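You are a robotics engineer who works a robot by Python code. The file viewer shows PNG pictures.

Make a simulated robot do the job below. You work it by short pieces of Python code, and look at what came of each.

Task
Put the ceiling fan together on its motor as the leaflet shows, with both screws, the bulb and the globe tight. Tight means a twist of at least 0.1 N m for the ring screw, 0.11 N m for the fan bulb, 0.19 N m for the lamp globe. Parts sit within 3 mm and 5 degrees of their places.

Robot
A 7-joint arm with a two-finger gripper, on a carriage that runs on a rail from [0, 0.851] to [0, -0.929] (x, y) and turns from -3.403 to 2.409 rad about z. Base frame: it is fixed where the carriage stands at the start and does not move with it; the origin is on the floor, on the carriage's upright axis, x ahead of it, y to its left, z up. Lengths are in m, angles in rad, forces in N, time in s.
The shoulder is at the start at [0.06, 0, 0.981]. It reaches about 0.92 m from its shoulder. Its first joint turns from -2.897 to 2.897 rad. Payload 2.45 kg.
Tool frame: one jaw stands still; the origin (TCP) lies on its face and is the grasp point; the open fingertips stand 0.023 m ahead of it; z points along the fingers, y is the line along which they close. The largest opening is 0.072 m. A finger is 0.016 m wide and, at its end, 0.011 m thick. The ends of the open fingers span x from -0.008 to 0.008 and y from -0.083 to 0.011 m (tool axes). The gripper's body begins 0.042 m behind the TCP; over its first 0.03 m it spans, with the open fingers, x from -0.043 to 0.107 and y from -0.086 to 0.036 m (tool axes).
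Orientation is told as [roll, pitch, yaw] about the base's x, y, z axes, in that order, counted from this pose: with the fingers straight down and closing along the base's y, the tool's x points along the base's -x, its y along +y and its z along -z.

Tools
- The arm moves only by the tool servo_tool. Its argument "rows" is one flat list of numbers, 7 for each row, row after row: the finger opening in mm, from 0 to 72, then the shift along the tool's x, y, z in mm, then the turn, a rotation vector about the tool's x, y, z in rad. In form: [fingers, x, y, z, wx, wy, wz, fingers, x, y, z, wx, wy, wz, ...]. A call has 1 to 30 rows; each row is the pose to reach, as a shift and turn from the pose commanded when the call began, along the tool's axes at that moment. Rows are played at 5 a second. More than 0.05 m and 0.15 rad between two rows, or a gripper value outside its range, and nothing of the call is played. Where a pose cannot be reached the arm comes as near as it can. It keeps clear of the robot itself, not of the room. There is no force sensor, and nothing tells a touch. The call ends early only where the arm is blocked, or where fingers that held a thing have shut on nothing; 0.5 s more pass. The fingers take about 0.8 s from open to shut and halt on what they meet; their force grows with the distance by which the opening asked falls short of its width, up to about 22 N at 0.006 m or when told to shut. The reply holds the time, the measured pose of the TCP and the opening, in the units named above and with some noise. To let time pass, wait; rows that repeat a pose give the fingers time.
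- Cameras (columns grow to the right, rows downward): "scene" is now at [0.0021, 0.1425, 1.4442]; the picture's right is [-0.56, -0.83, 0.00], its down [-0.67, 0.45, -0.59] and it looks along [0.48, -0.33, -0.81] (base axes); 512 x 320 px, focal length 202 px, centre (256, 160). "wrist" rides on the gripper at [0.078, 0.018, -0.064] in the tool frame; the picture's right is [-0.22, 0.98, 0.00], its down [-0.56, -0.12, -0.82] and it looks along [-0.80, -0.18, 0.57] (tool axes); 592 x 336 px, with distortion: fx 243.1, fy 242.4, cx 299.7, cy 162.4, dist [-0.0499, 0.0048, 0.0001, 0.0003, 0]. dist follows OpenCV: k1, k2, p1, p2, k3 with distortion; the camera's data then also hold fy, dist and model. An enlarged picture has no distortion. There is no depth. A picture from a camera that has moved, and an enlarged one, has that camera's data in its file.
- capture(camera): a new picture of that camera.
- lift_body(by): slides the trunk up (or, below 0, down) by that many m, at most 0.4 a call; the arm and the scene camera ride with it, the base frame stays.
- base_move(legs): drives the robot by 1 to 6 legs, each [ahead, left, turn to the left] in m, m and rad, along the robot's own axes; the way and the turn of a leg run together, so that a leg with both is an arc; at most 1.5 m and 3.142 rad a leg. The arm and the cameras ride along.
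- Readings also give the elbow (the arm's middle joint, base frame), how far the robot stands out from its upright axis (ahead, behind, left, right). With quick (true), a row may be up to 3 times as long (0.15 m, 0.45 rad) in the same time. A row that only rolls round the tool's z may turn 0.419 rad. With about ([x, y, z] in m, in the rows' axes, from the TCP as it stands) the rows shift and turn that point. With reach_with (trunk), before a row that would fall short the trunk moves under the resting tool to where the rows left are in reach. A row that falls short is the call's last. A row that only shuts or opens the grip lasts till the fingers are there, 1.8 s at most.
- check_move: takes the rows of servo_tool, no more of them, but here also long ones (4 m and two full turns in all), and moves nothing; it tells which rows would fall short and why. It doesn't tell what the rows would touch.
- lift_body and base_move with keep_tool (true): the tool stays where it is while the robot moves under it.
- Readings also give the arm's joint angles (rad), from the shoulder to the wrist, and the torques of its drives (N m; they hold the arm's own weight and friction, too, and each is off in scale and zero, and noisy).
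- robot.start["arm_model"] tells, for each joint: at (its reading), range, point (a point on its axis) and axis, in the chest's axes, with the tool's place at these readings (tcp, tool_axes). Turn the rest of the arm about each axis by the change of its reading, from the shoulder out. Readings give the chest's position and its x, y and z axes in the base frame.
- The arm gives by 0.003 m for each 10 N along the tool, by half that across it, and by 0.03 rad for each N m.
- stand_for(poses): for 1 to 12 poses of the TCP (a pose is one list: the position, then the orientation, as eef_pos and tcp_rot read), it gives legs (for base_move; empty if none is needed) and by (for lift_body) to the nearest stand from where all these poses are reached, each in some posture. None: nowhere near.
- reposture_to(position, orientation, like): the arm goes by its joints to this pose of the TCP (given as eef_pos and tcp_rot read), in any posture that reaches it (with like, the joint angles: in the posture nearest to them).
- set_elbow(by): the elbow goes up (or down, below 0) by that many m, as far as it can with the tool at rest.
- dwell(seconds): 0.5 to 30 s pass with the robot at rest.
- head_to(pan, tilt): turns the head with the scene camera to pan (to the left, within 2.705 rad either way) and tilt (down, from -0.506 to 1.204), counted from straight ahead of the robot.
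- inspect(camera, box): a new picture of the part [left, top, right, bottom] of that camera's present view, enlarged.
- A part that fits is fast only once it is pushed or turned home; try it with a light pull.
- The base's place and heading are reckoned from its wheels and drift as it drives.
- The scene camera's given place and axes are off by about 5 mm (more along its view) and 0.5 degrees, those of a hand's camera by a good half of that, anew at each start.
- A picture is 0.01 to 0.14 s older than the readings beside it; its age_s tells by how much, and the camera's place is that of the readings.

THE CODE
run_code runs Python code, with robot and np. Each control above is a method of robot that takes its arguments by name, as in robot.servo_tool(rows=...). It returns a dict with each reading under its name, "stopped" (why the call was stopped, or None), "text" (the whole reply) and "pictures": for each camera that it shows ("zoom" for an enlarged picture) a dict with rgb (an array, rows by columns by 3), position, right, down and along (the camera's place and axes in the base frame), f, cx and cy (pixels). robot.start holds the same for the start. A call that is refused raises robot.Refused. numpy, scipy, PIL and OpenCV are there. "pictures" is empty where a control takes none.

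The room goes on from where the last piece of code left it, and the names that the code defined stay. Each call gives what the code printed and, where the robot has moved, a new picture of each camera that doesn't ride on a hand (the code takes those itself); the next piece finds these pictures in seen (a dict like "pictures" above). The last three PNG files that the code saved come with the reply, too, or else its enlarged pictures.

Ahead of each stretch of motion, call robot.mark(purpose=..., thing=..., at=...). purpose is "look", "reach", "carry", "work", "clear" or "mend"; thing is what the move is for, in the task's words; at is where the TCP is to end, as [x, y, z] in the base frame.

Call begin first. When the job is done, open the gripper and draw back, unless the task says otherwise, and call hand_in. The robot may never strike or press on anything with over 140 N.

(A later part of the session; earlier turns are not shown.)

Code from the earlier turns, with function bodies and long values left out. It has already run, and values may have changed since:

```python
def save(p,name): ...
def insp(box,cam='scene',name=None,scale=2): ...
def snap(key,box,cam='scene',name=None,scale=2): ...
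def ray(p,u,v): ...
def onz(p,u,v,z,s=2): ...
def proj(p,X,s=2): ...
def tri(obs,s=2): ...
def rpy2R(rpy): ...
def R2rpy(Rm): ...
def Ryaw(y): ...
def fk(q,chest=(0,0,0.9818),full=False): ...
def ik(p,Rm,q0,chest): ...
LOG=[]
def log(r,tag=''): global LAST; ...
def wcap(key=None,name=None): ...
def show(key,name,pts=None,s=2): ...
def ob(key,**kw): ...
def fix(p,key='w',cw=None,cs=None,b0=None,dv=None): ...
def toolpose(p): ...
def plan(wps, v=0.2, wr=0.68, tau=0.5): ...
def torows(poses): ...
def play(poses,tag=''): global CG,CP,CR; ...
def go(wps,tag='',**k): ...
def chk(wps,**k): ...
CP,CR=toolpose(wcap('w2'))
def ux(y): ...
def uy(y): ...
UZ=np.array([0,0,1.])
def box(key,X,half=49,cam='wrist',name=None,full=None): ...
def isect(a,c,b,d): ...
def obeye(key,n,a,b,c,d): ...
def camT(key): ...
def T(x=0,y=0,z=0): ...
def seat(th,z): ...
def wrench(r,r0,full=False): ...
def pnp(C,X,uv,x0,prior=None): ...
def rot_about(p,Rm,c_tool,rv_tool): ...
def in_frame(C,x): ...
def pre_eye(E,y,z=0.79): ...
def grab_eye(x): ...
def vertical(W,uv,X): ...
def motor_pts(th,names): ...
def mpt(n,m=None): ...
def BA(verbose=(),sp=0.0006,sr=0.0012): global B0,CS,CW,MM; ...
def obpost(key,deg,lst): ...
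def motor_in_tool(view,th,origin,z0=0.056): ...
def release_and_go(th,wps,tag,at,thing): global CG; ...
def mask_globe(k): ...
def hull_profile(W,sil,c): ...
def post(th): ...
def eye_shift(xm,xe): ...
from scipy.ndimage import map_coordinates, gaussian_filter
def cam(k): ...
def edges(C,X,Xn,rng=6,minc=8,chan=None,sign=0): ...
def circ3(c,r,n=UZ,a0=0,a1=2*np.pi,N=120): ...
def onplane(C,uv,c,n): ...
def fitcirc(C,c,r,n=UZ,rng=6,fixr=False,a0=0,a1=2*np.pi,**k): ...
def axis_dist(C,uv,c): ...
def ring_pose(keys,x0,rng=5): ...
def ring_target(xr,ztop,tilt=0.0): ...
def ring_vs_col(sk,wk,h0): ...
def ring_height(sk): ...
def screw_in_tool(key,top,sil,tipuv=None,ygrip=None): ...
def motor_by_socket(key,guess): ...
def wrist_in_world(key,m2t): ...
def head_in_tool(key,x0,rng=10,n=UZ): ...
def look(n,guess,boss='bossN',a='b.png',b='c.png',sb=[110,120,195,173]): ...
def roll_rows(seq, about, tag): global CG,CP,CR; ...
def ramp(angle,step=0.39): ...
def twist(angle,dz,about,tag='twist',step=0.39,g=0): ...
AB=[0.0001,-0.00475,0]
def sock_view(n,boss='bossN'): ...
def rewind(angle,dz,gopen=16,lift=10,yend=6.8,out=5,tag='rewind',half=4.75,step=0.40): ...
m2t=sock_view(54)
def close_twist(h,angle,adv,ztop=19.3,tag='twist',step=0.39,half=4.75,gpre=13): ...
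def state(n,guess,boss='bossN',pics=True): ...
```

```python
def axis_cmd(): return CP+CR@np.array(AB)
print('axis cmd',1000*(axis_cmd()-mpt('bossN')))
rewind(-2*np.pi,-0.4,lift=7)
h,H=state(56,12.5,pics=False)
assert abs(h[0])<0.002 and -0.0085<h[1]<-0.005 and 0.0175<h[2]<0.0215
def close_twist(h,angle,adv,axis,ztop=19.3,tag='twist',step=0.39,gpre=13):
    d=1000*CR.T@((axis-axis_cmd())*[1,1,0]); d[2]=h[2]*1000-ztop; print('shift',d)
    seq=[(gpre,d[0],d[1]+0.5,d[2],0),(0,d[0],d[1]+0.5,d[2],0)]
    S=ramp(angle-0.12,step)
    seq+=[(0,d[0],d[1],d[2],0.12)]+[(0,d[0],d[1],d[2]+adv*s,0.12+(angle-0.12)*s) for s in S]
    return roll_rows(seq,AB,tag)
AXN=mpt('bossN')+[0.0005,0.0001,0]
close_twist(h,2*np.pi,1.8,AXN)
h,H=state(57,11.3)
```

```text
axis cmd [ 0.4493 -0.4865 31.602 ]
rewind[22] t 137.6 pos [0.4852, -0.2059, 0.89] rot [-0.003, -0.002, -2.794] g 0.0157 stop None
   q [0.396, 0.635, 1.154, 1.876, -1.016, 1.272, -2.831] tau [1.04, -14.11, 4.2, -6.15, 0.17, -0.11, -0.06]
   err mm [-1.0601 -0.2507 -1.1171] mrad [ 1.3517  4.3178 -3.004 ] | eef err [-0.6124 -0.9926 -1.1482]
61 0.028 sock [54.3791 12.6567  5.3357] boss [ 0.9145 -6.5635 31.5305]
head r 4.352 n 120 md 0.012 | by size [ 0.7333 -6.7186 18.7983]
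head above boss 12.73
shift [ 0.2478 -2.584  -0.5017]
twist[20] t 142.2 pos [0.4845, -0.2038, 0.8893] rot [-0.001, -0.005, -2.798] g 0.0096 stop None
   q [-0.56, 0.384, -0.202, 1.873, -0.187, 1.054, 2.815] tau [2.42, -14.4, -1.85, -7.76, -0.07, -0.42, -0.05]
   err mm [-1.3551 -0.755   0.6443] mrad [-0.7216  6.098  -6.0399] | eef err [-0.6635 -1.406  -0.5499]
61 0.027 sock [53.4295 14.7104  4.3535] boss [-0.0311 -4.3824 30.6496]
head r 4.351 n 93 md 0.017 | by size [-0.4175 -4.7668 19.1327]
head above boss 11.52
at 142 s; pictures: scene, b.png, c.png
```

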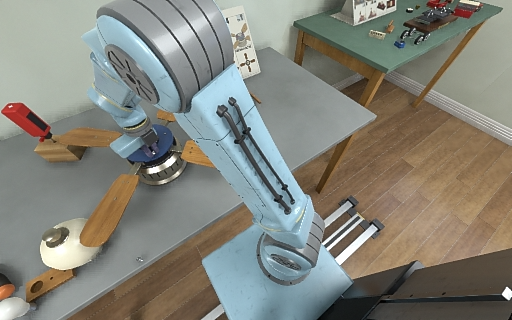

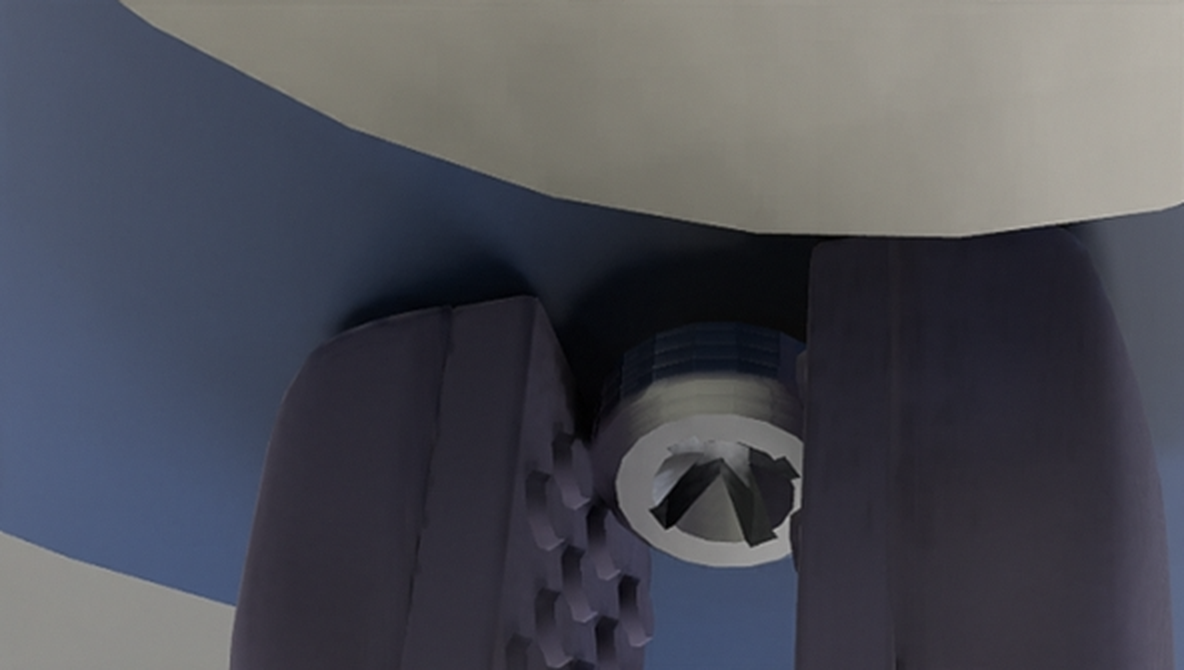

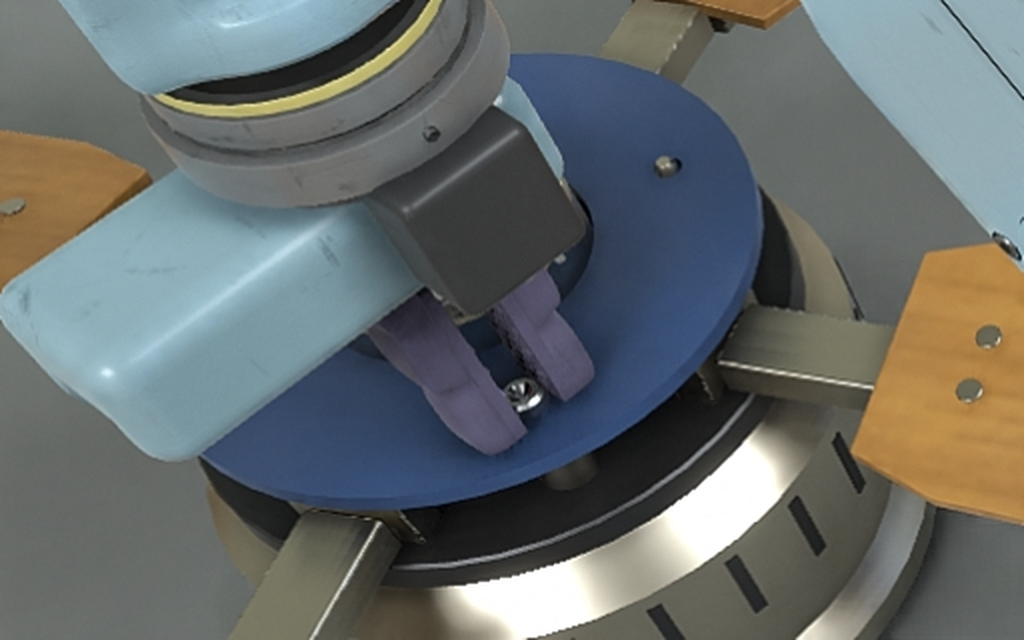

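```python
rewind(-2*np.pi,-1.3,lift=7,yend=6.9)
h,H=state(58,11.4,pics=False); show('w58_s','a.png')
assert abs(h[0])<0.002 and -0.0085<h[1]<-0.005 and 0.0175<h[2]<0.0215
AXN=mpt('bossN')+[0.0003,0.0003,0]
close_twist(h,2*np.pi,1.7,AXN,ztop=19.7)
h,H=state(59,10.2)
```

```text
rewind[22] t 147.2 pos [0.486, -0.2055, 0.8895] rot [-0.002, -0.002, -2.793] g 0.0158 stop None
   q [0.38, 0.623, 1.124, 1.871, -0.988, 1.258, -2.85] tau [0.94, -14.42, 4.31, -6.45, 0.18, -0.08, -0.04]
   err mm [-0.1157 -0.4415 -1.6332] mrad [0.5821 2.7907 0.1125] | eef err [ 0.1028 -1.0851 -1.6499]
65 0.025 sock [52.9773 12.5103  5.238 ] boss [-0.4578 -6.9092 31.3461]
head r 4.346 n 120 md 0.012 | by size [-0.6985 -7.0032 19.8316]
head above boss 11.51
shift [-0.1197 -2.4062  0.1316]
twist[20] t 151.9 pos [0.4859, -0.2022, 0.8899] rot [-0.004, -0.002, -2.797] g 0.0095 stop None
   q [-0.583, 0.384, -0.23, 1.873, -0.169, 1.052, 2.798] tau [0.54, -12.97, -0.54, -7.31, 0.43, -0.26, -0.05]
   err mm [-1.6162 -2.1942 -0.6763] mrad [ 0.9356  4.4021 -2.964 ] | eef err [ 0.9365 -0.006   0.5818]
64 0.022 sock [53.4925 14.731   4.3051] boss [ 0.0343 -4.5008 30.5048]
head r 4.362 n 91 md 0.015 | by size [-0.2055 -4.6782 19.8867]
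head above boss 10.62
at 152 s; pictures: scene, a.png, b.png, c.png
```

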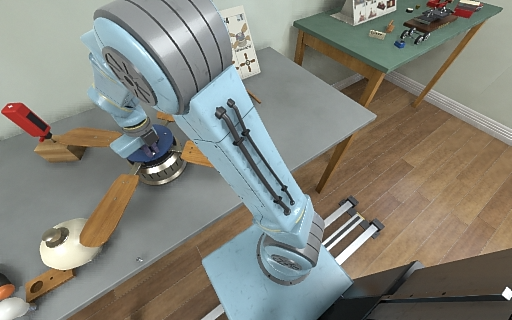

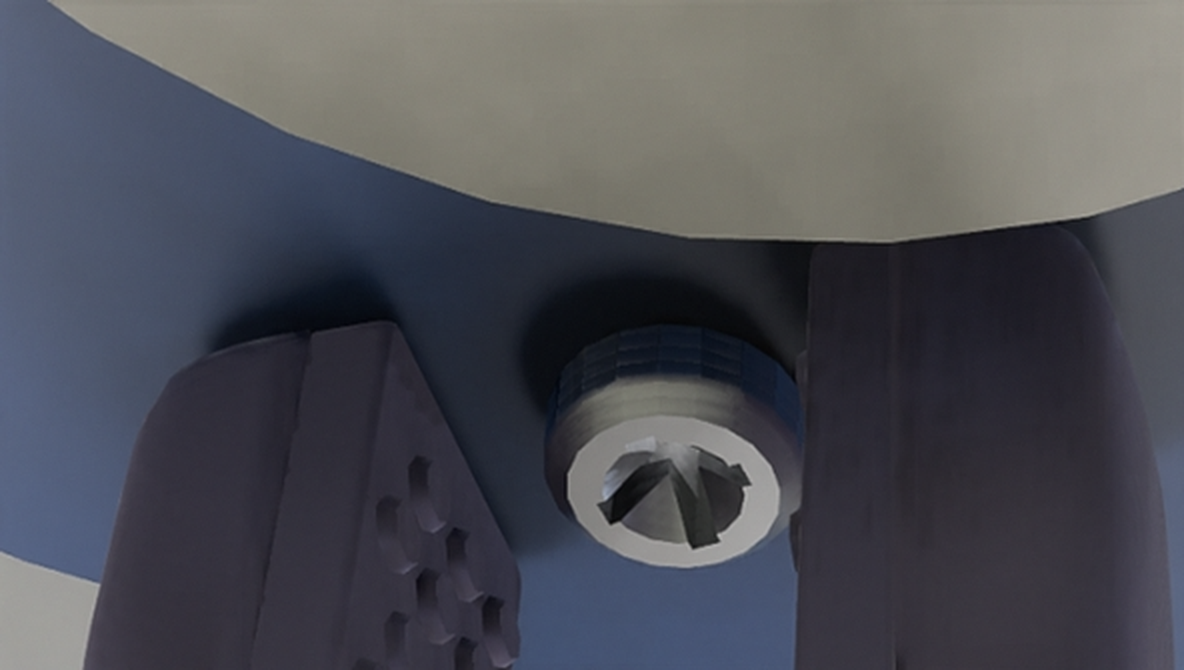

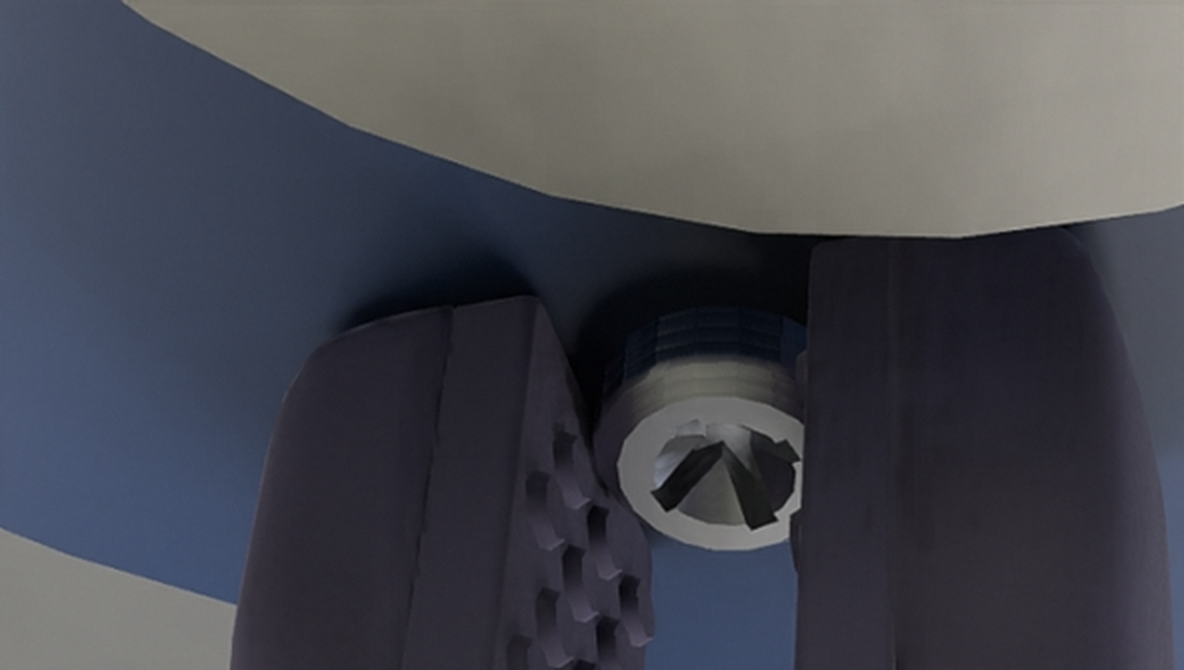

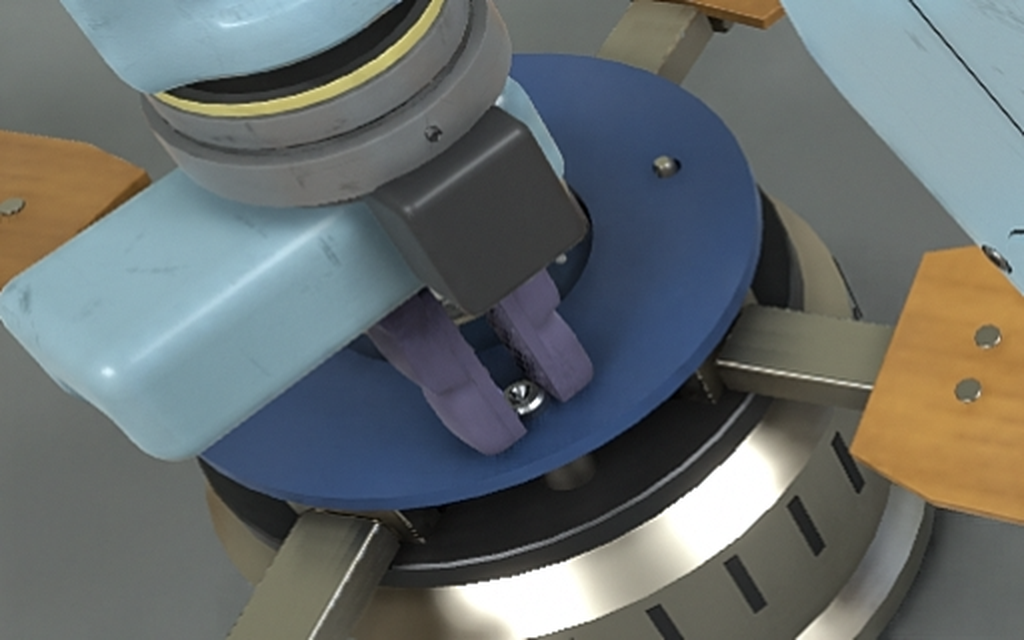

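```python
def tq(n=6):
    global LAST
    L=[LAST['joint torques']]
    for i in range(n):
        LAST=robot.dwell(seconds=0.5); L.append(LAST['joint torques'])
    L=np.array(L); print('tau mean',L.mean(0),'j7',L[:,6]); return L.mean(0)
free=[r['joint torques'][6] for t_,r in LOG if t_.startswith(('pre','carry','rewind','dwell','adj','base','lift','low'))]; print('free j7',np.mean(free),np.std(free),len(free))
rewind(-2*np.pi,-0.6,lift=7,yend=6.9)
h,H=state(60,10.4,pics=False); show('w60_s','a.png')
assert abs(h[0])<0.002 and -0.0085<h[1]<-0.005 and 0.0175<h[2]<0.0215
close_twist(h,np.pi+0.5,1.0,AXN,ztop=19.7)
h,H=state(61,10.0); tq(2)
```

```text
free j7 -0.07964285714285714 0.031564236414147 28
rewind[22] t 156.9 pos [0.4857, -0.2049, 0.8909] rot [-0.001, 0.0, -2.794] g 0.0154 stop None
   q [0.368, 0.613, 1.103, 1.874, -0.972, 1.241, -2.85] tau [0.99, -14.35, 3.88, -6.68, 0.2, -0.11, -0.07]
   err mm [ 0.7291  0.0973 -0.2326] mrad [ 1.3692 -0.0101 -3.501 ] | eef err [ 0.0028 -0.6851  0.9818]
65 0.028 sock [53.2037 13.0892  4.9553] boss [-0.3768 -6.1425 30.904 ]
head r 4.355 n 120 md 0.013 | by size [-0.4295 -6.261  20.2215]
head above boss 10.68
shift [ 0.     -2.15    0.5215]
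twist[14] t 160.3 pos [0.4828, -0.1948, 0.889] rot [0.002, 0.008, -0.159] g 0.0092 stop None
   q [-0.182, 0.396, 0.311, 1.864, -0.429, 1.063, 0.421] tau [0.99, -13.5, 0.47, -7.11, 0.01, -0.38, -0.08]
   err mm [-0.9896 -1.7781  0.823 ] mrad [ 1.4056  5.895  -6.0851] | eef err [-1.4532 -1.7853  0.6033]
47 0.032 sock [-55.6605   4.6473   4.4346] boss [ 0.4055 -4.2859 30.7188]
head r 4.359 n 88 md 0.019 | by size [ 0.1615 -4.2738 20.35  ]
head above boss 10.37
tau mean [  1.04   -13.5767   0.5233  -6.9967  -0.0233  -0.4367  -0.1133] j7 [-0.08 -0.11 -0.15]
at 161 s; pictures: scene, a.png, b.png, c.png
```

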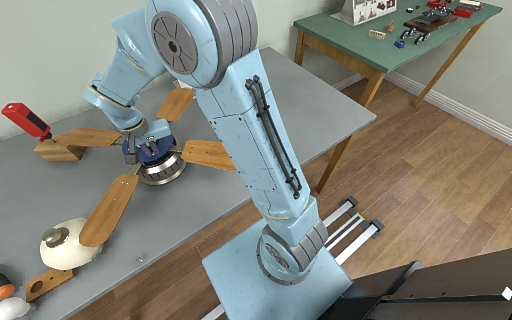

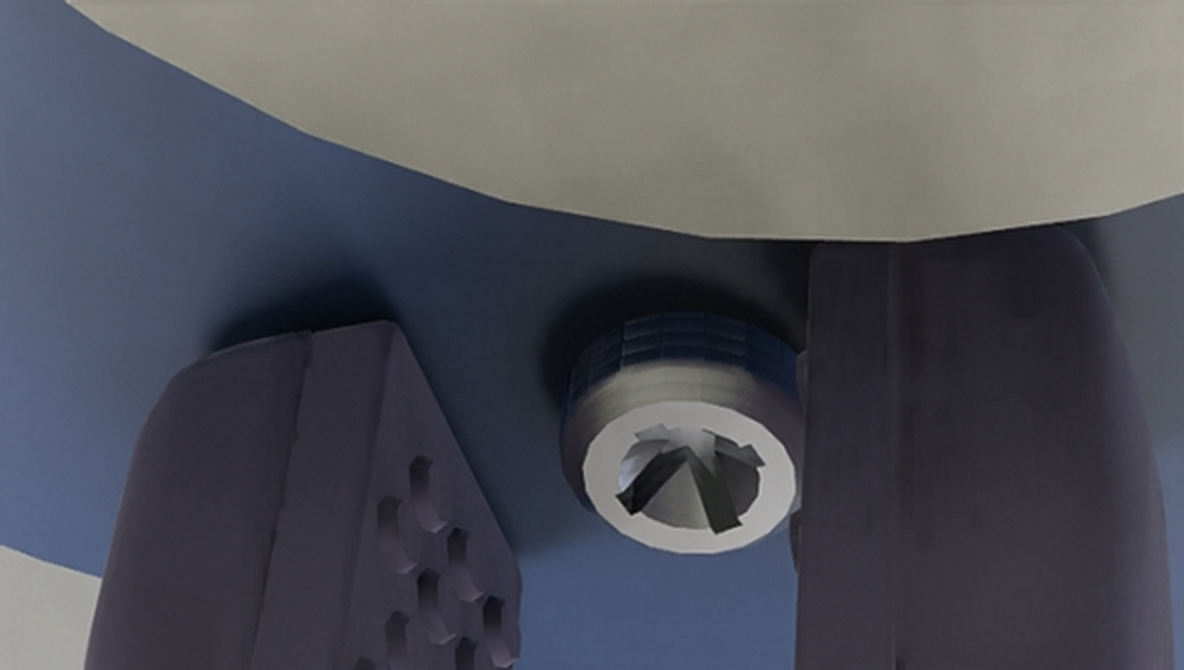

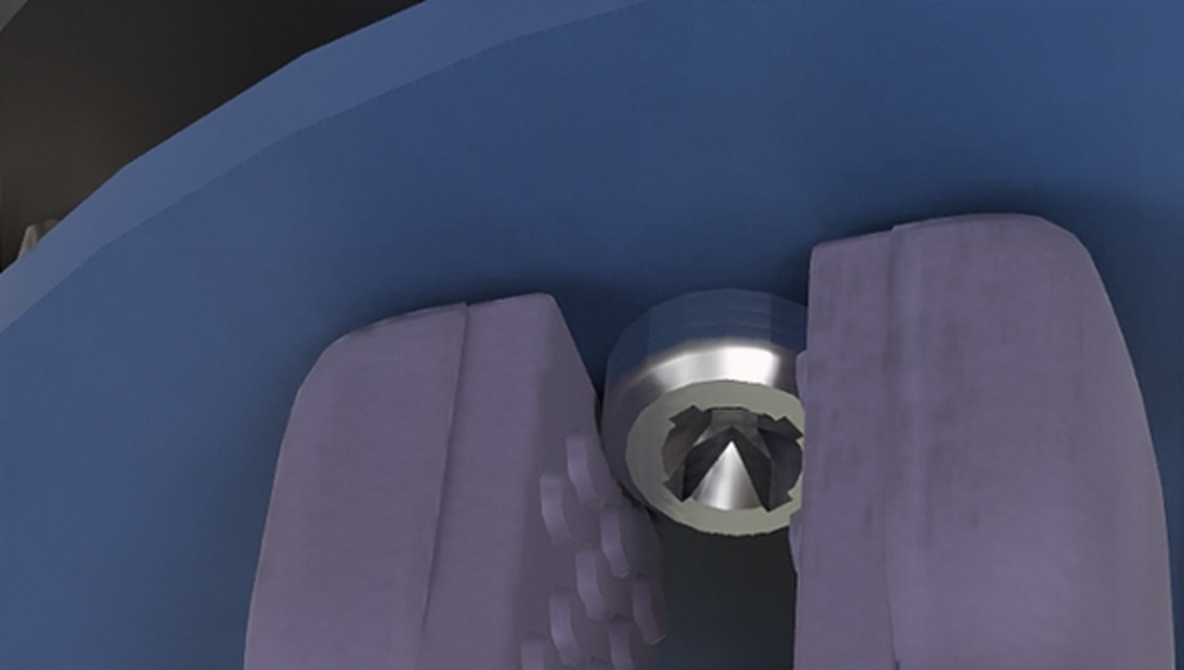

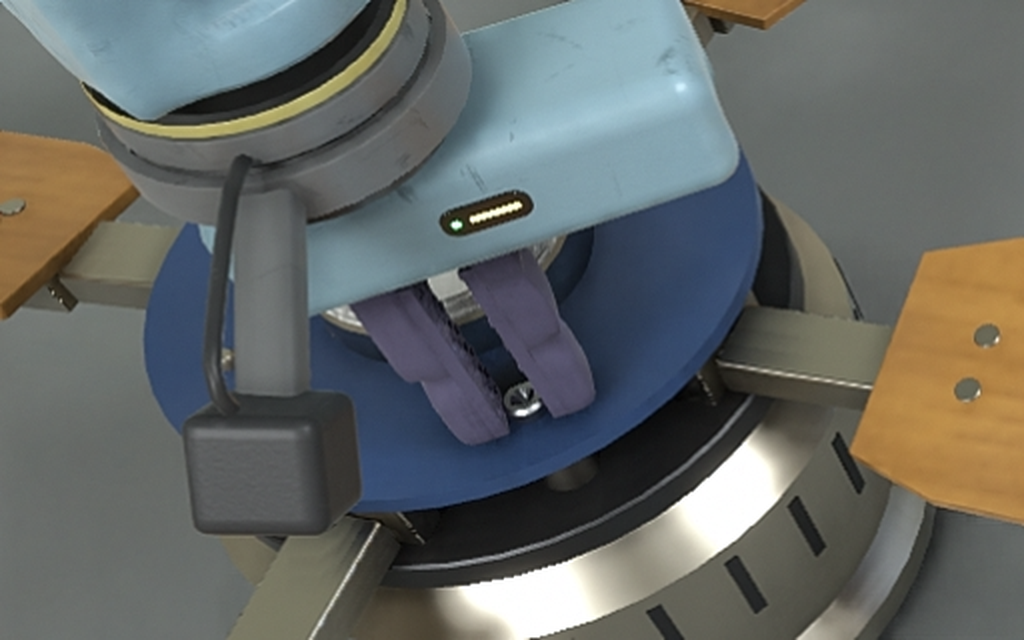

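```python
def cross_angle(key,h):
    C=camT(key); a=np.radians(np.arange(0,360,2.)); img=C['rgb'].astype(float).mean(2)
    def ring_(r): uv=proj(C,h+r*np.c_[np.cos(a),np.sin(a),0*a],1); return map_coordinates(img,[uv[:,1]-.5,uv[:,0]-.5],order=1),uv[:,0]<392
    (v,m),(v2,m2)=ring_(0.00312),ring_(0.0039); d=np.abs(v-np.median(v2[m2]))*m; d=np.minimum(d,15); z=(d*np.exp(4j*a)).sum()
    return np.degrees(np.angle(z))/4
print([round(cross_angle(f'w{n}_s',hh/1000),1) for n,hh in [(54,np.array([0.2296,-6.0893,19.7612])),(56,np.array([0.7333,-6.7186,18.7983])),(58,np.array([-0.6985,-7.0032,19.8316])),(60,np.array([-0.4295,-6.261,20.2215])),(61,h*1000)]])
roll_rows([(0,0,0,0,a) for a in (0.15,0.3,0.42,0.48,0.5)],AB,'test')
h,H=state(62,10.3); print(cross_angle('w62_s',h)); tq(2)
```

```text
[np.float64(-12.1), np.float64(-5.3), np.float64(-1.6), np.float64(-9.8), np.float64(-14.5)]
test[5] t 162.5 pos [0.4862, -0.1956, 0.8896] rot [-0.006, -0.003, -0.655] g 0.0092 stop None
   q [-0.246, 0.393, 0.227, 1.859, -0.4, 1.061, 0.887] tau [-0.16, -14.38, 1.37, -9.0, 0.33, -0.75, -0.13]
   err mm [-0.8464 -0.3994  1.9841] mrad [-4.7944  0.3032 -3.9716] | eef err [-0.197  -1.6207  1.2033]
120 0.037 sock [-44.7586  30.2237   4.7283] boss [ 0.4485 -4.3611 30.695 ]
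head r 4.307 n 93 md 0.024 | by size [-0.372  -4.5639 21.0387]
head above boss 9.66
-26.568783645661586
tau mean [  0.1133 -14.4033   1.3033  -8.6833   0.3433  -0.7967  -0.0833] j7 [-0.13 -0.09 -0.03]
at 163 s; pictures: scene, b.png, c.png
```

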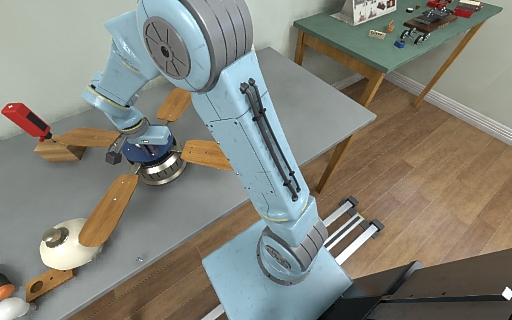

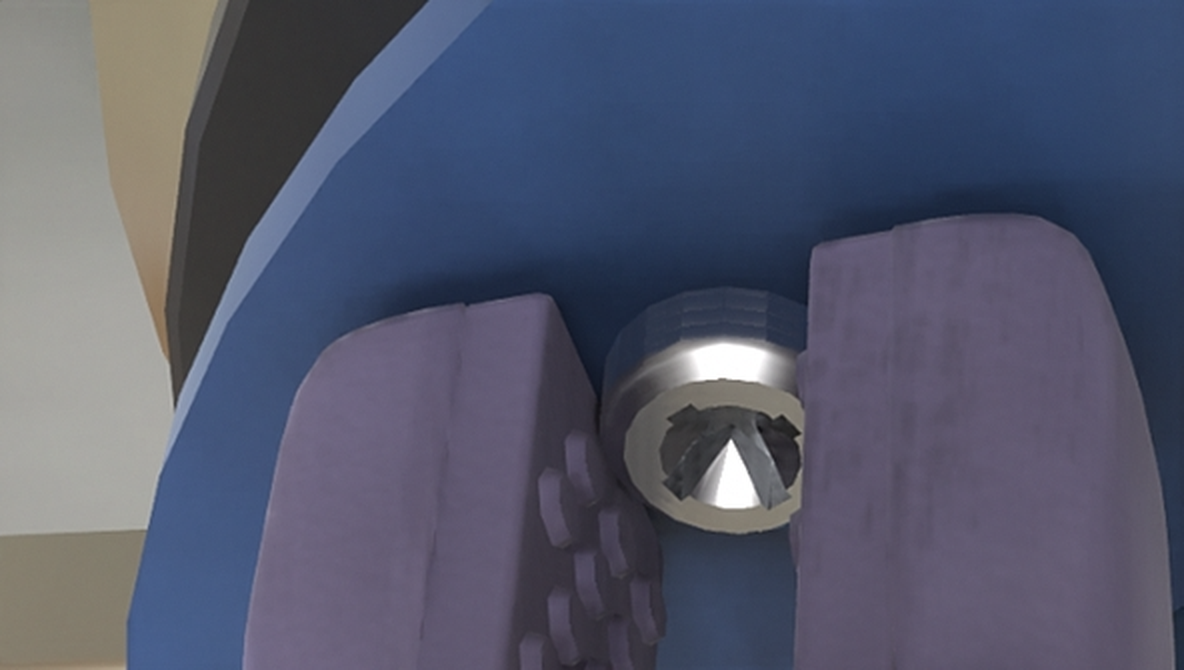

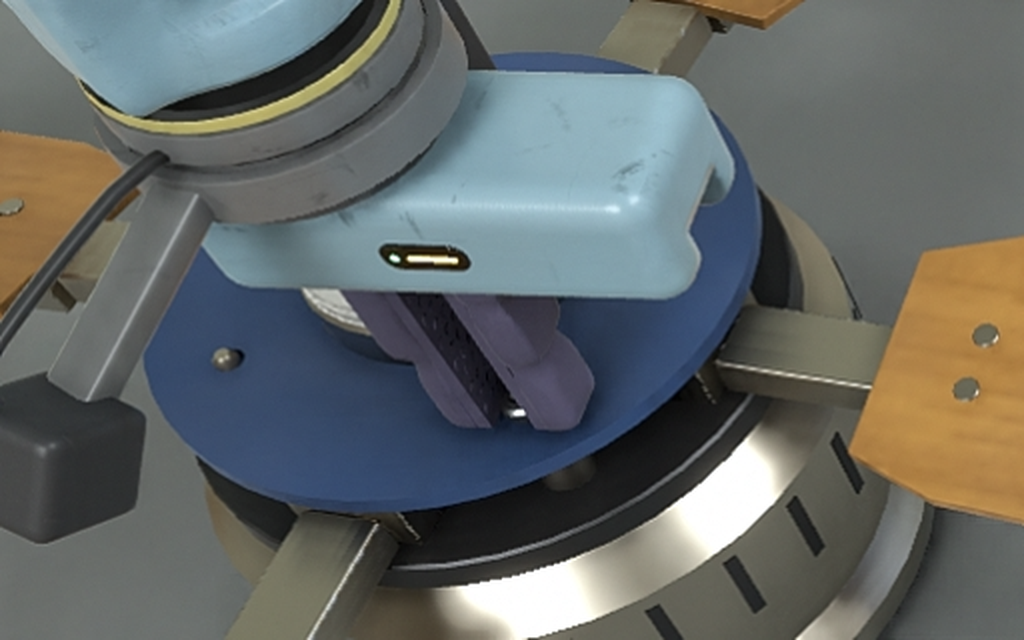

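```python
twist(2.14,0.1,AB,step=0.3)
h,H=state(63,9.8); tq(2)
```

```text
twist[9] t 165.7 pos [0.4847, -0.2027, 0.8895] rot [-0.004, -0.004, -2.798] g 0.0092 stop None
   q [-0.621, 0.387, -0.283, 1.873, -0.141, 1.058, 2.772] tau [0.72, -12.95, -1.62, -6.23, 0.02, 0.1, -0.02]
   err mm [-1.1964 -0.7892  1.3298] mrad [ 3.2803  6.9978 -5.2583] | eef err [-0.2706 -0.5085  1.2033]
63 0.025 sock [53.5671 14.8116  4.0779] boss [ 0.1386 -4.3017 30.4244]
head r 4.317 n 86 md 0.014 | by size [-0.4336 -4.516  21.0748]
head above boss 9.35
tau mean [  1.1467 -13.2833  -1.36    -5.95     0.1667  -0.0167  -0.0667] j7 [-0.02 -0.07 -0.11]
at 167 s; pictures: scene, b.png, c.png
```

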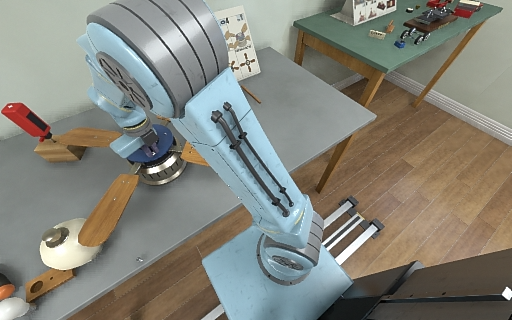

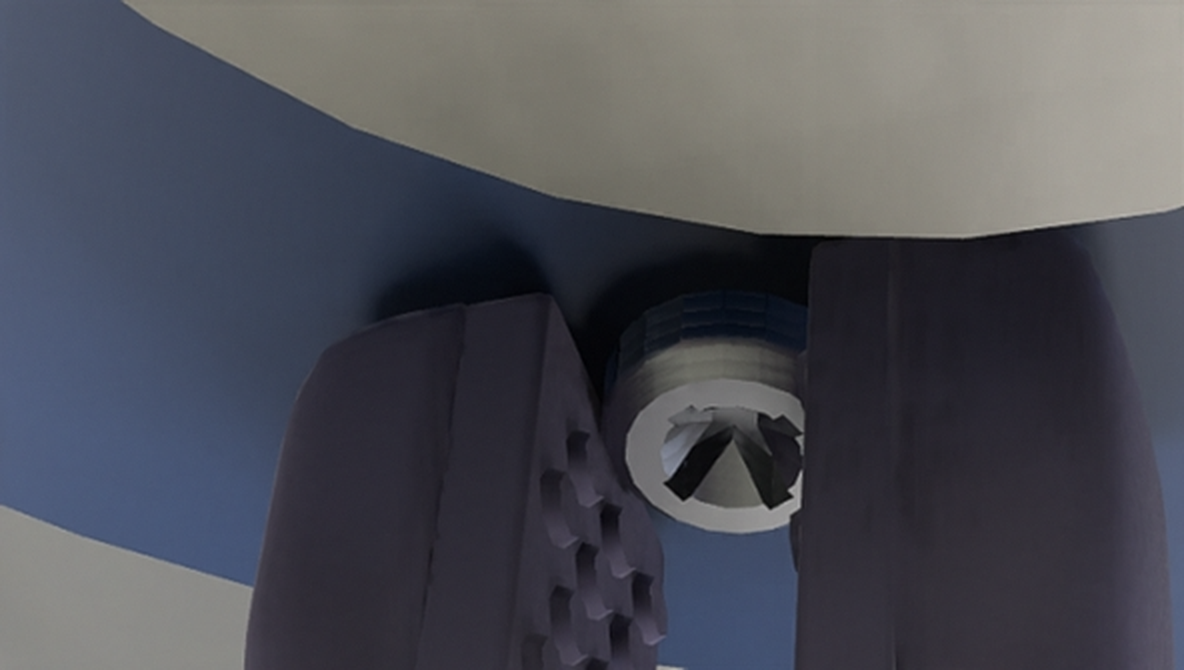

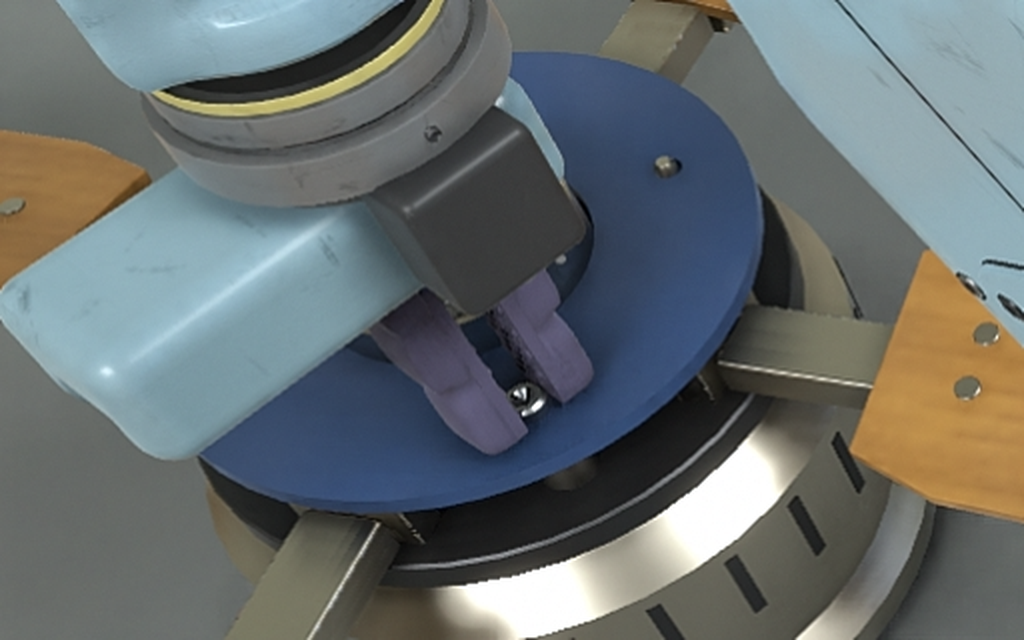

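```python
def state(n,guess,boss='bossN',pics=True,a='b.png'):
    look(n,None,a=a if pics else None,b='c.png' if pics else None); m2t=sock_view(n,boss); b=m2t(mpt(boss)); h=head_in_tool(f'w{n}_s',b-[0,0,guess/1000],rng=10)[1]
    o=camT(f'w{n}_s')['position']; d=h-o; up=m2t(mpt(boss)+UZ)-b; t=np.linalg.lstsq(np.c_[d,-up],b-o,rcond=None)[0]; h=o+t[0]*d
    print('head',1000*h,'above boss %.2f'%(1000*t[1])); return h,1000*t[1]
rewind(-2*np.pi,0.0,lift=7,yend=6.9)
h,H=state(64,9.9,a='a.png'); r1=LAST
assert abs(h[0])<0.002 and -0.0085<h[1]<-0.005 and 0.0175<h[2]<0.0215
close_twist(h,1.9,0.2,AXN,ztop=19.2,step=0.3)
h,H=state(65,9.6); tq(1)
```

```text
rewind[22] t 171.8 pos [0.4859, -0.2048, 0.8891] rot [-0.002, -0.003, -2.79] g 0.0159 stop None
   q [0.356, 0.602, 1.079, 1.876, -0.951, 1.227, -2.866] tau [1.02, -14.56, 3.99, -5.95, 0.13, -0.12, -0.05]
   err mm [0.4704 0.074  0.4213] mrad [ 2.0357  2.9927 -0.5419] | eef err [ 0.1924 -0.5887  0.8033]
67 0.027 sock [52.9824 13.1638  3.4725] boss [-0.4425 -6.2684 29.5921]
head r 4.334 n 120 md 0.016 | by size [-0.5362 -6.4348 19.807 ]
head [-0.4277 -6.3955 19.6927] above boss 9.90
shift [ 0.     -2.15    0.4927]
twist[10] t 174.3 pos [0.4777, -0.1971, 0.8899] rot [0.001, -0.005, 1.59] g 0.0095 stop None
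   q [0.093, 0.438, 0.672, 1.894, -0.623, 1.079, -1.155] tau [1.25, -13.65, 1.26, -6.35, -0.17, 0.08, -0.08]
   err mm [-0.5858 -0.3331 -0.053 ] mrad [ 6.8818 -0.5175 -1.1183] | eef err [-0.9853  0.5932  2.296 ]
120 0.037 sock [  2.6452 -61.119    3.4045] boss [ 1.6847 -4.1864 29.3237]
head r 4.313 n 105 md 0.019 | by size [ 0.8937 -4.7595 20.2564]
head [ 1.7137 -4.4751 19.3714] above boss 9.95
tau mean [  1.205 -13.325   1.39   -6.305  -0.155   0.04   -0.095] j7 [-0.08 -0.11]
at 175 s; pictures: scene, a.png, b.png, c.png
```

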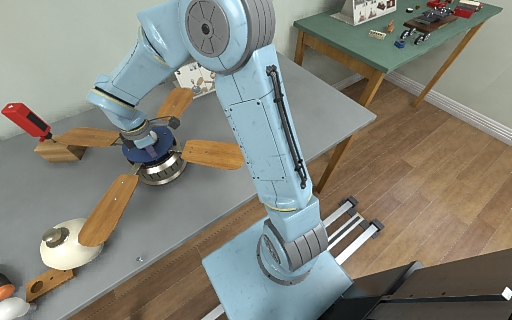

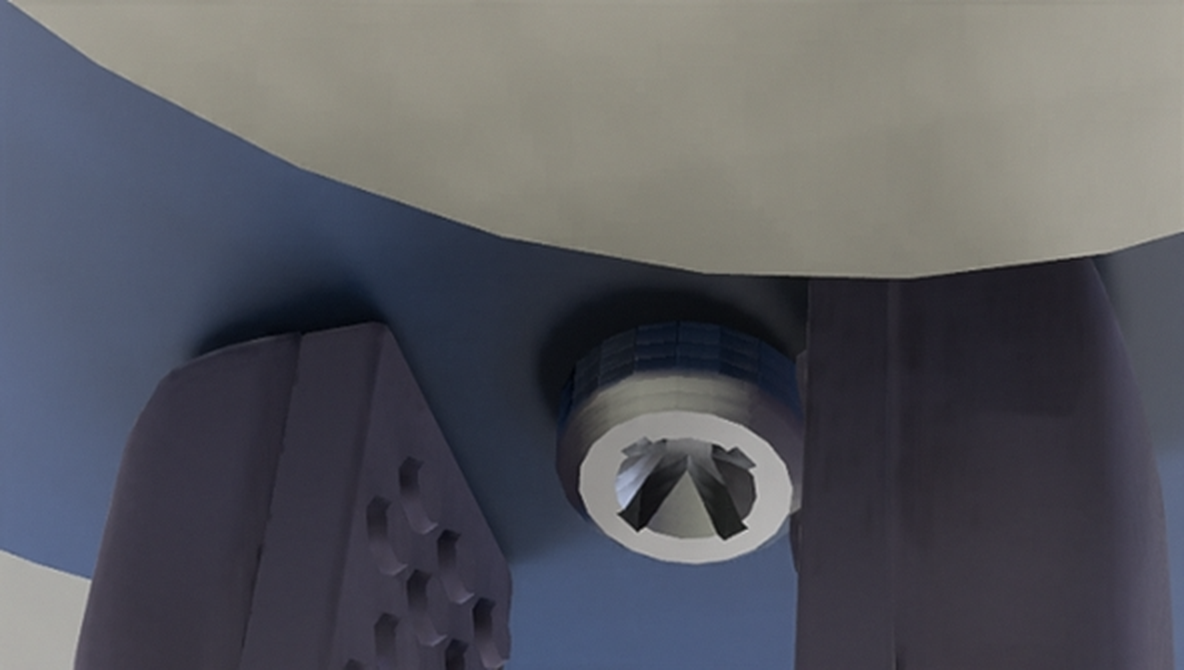

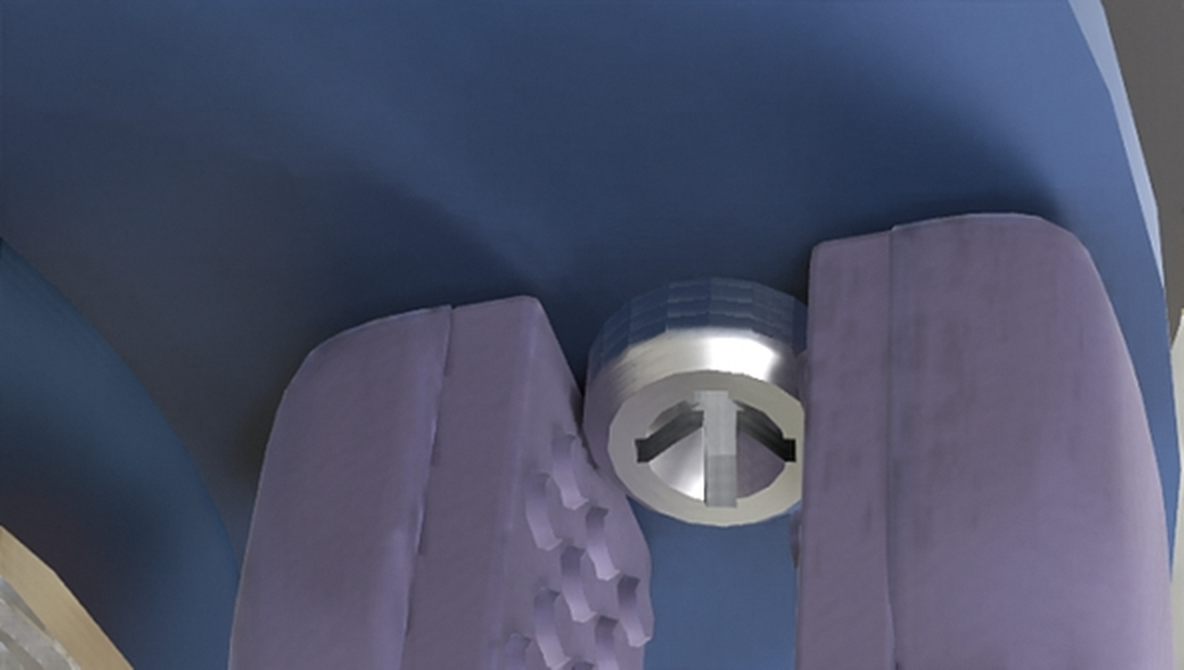

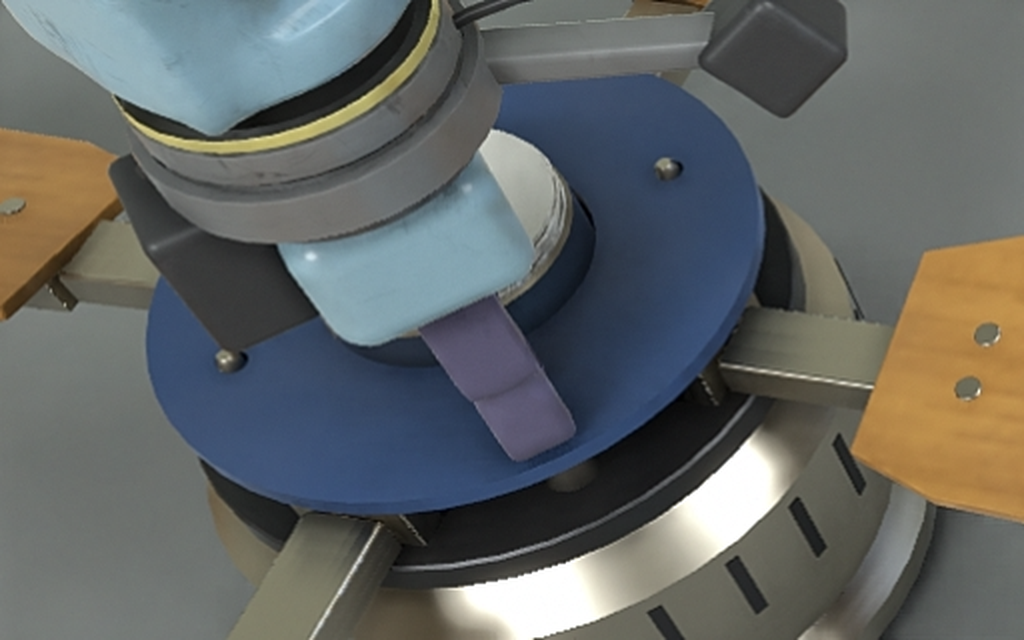

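```python
roll_rows([(0,0,0,0,0.015*(i+1)) for i in range(5)],AB,'slow'); t0=LAST['joint torques'][6]; tq(3)
h,H=state(66,9.7)
```

```text
slow[5] t 176.2 pos [0.4778, -0.1966, 0.8899] rot [0.001, -0.003, 1.518] g 0.0095 stop None
   q [0.075, 0.436, 0.654, 1.89, -0.618, 1.08, -1.091] tau [0.87, -13.88, 1.42, -5.75, 0.14, -0.02, -0.04]
   err mm [0.1811 0.7566 0.6478] mrad [2.3708 1.4441 1.9778] | eef err [-0.8988  0.7372  2.296 ]
tau mean [  1.1575 -13.6875   1.54    -5.9525   0.0275   0.025   -0.075 ] j7 [-0.04 -0.07 -0.09 -0.1 ]
120 0.032 sock [ -1.3892 -61.1022   3.3445] boss [ 1.5859 -4.2825 29.3586]
head r 4.332 n 100 md 0.017 | by size [ 1.3142 -4.6212 19.8061]
head [ 1.6495 -4.5049 19.4441] above boss 9.91
at 178 s; pictures: scene, b.png, c.png
```

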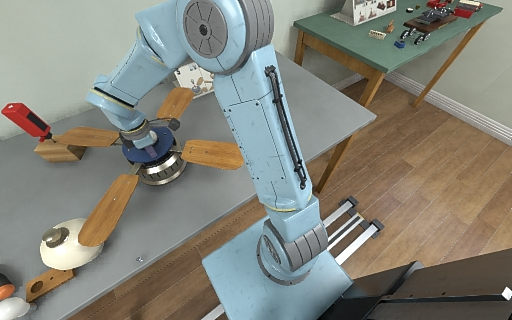

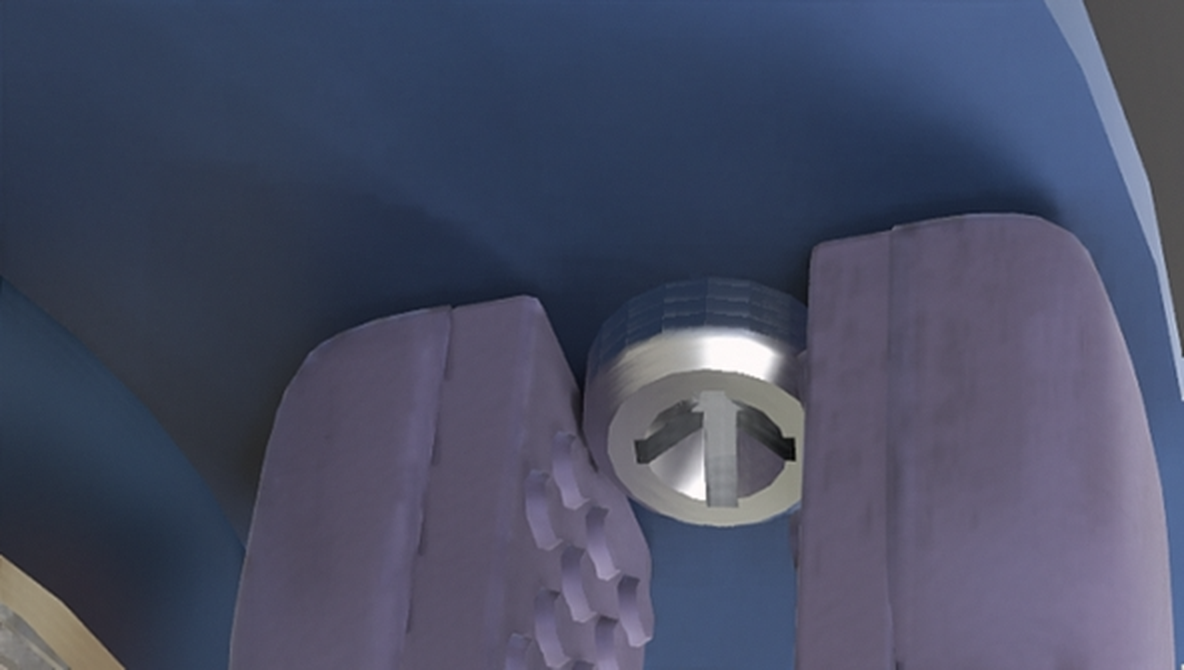

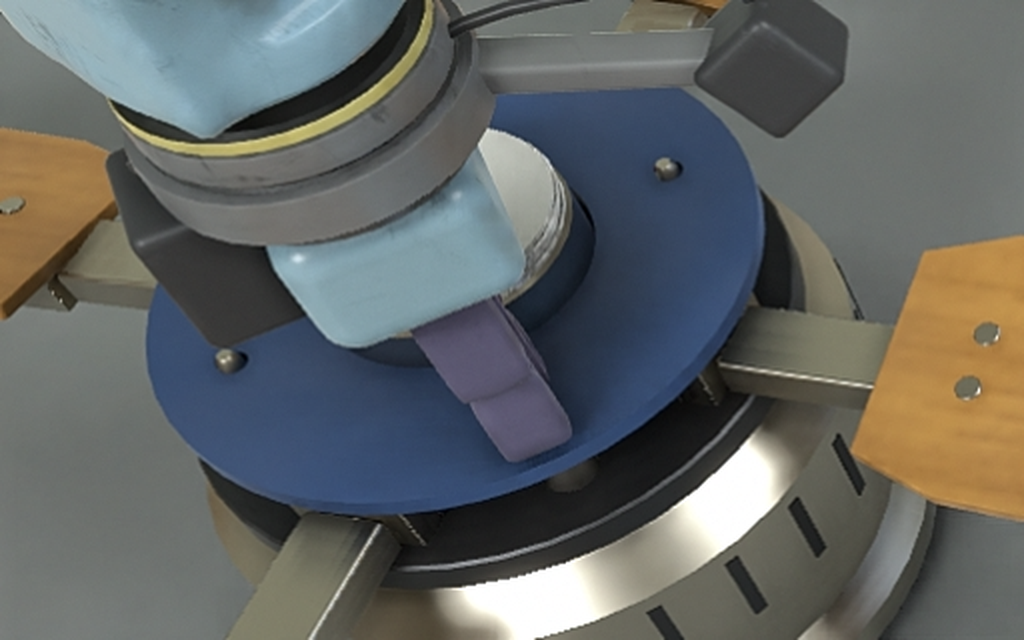

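```python
def snug(angle,dz=0.0,about=None,tag='snug',g=0,vmax=0.25):
    tail=[0.08,0.03,0.012]; body=angle-sum(tail); n=max(1,int(np.ceil(body/vmax))); st=np.cumsum([body/n]*n+tail)
    return roll_rows([(g,0,0,dz*s/angle,s) for s in st],AB if about is None else about,tag)
snug(1.1,0.1); h,H=state(67,9.7); tq(1)
```

```text
snug[7] t 179.5 pos [0.4829, -0.1937, 0.8892] rot [0.001, -0.004, 0.412] g 0.0095 stop None
   q [-0.098, 0.403, 0.426, 1.88, -0.49, 1.051, -0.084] tau [1.01, -13.27, 1.39, -5.37, 0.53, 0.62, -0.03]
   err mm [-0.139   0.0634  1.1542] mrad [ 2.7085 -5.2739 -3.9144] | eef err [ 1.2937 -0.3894  1.696 ]
41 0.056 sock [-48.9319 -27.1528   2.5929] boss [ 3.3613 -4.3135 28.2413]
head r 4.355 n 84 md 0.086 | by size [ 3.6602 -4.6624 18.2518]
head [ 3.455  -4.7359 18.4759] above boss 9.76
tau mean [  0.92  -13.435   1.37   -5.22    0.53    0.545  -0.035] j7 [-0.03 -0.04]
at 180 s; pictures: scene, b.png, c.png
```

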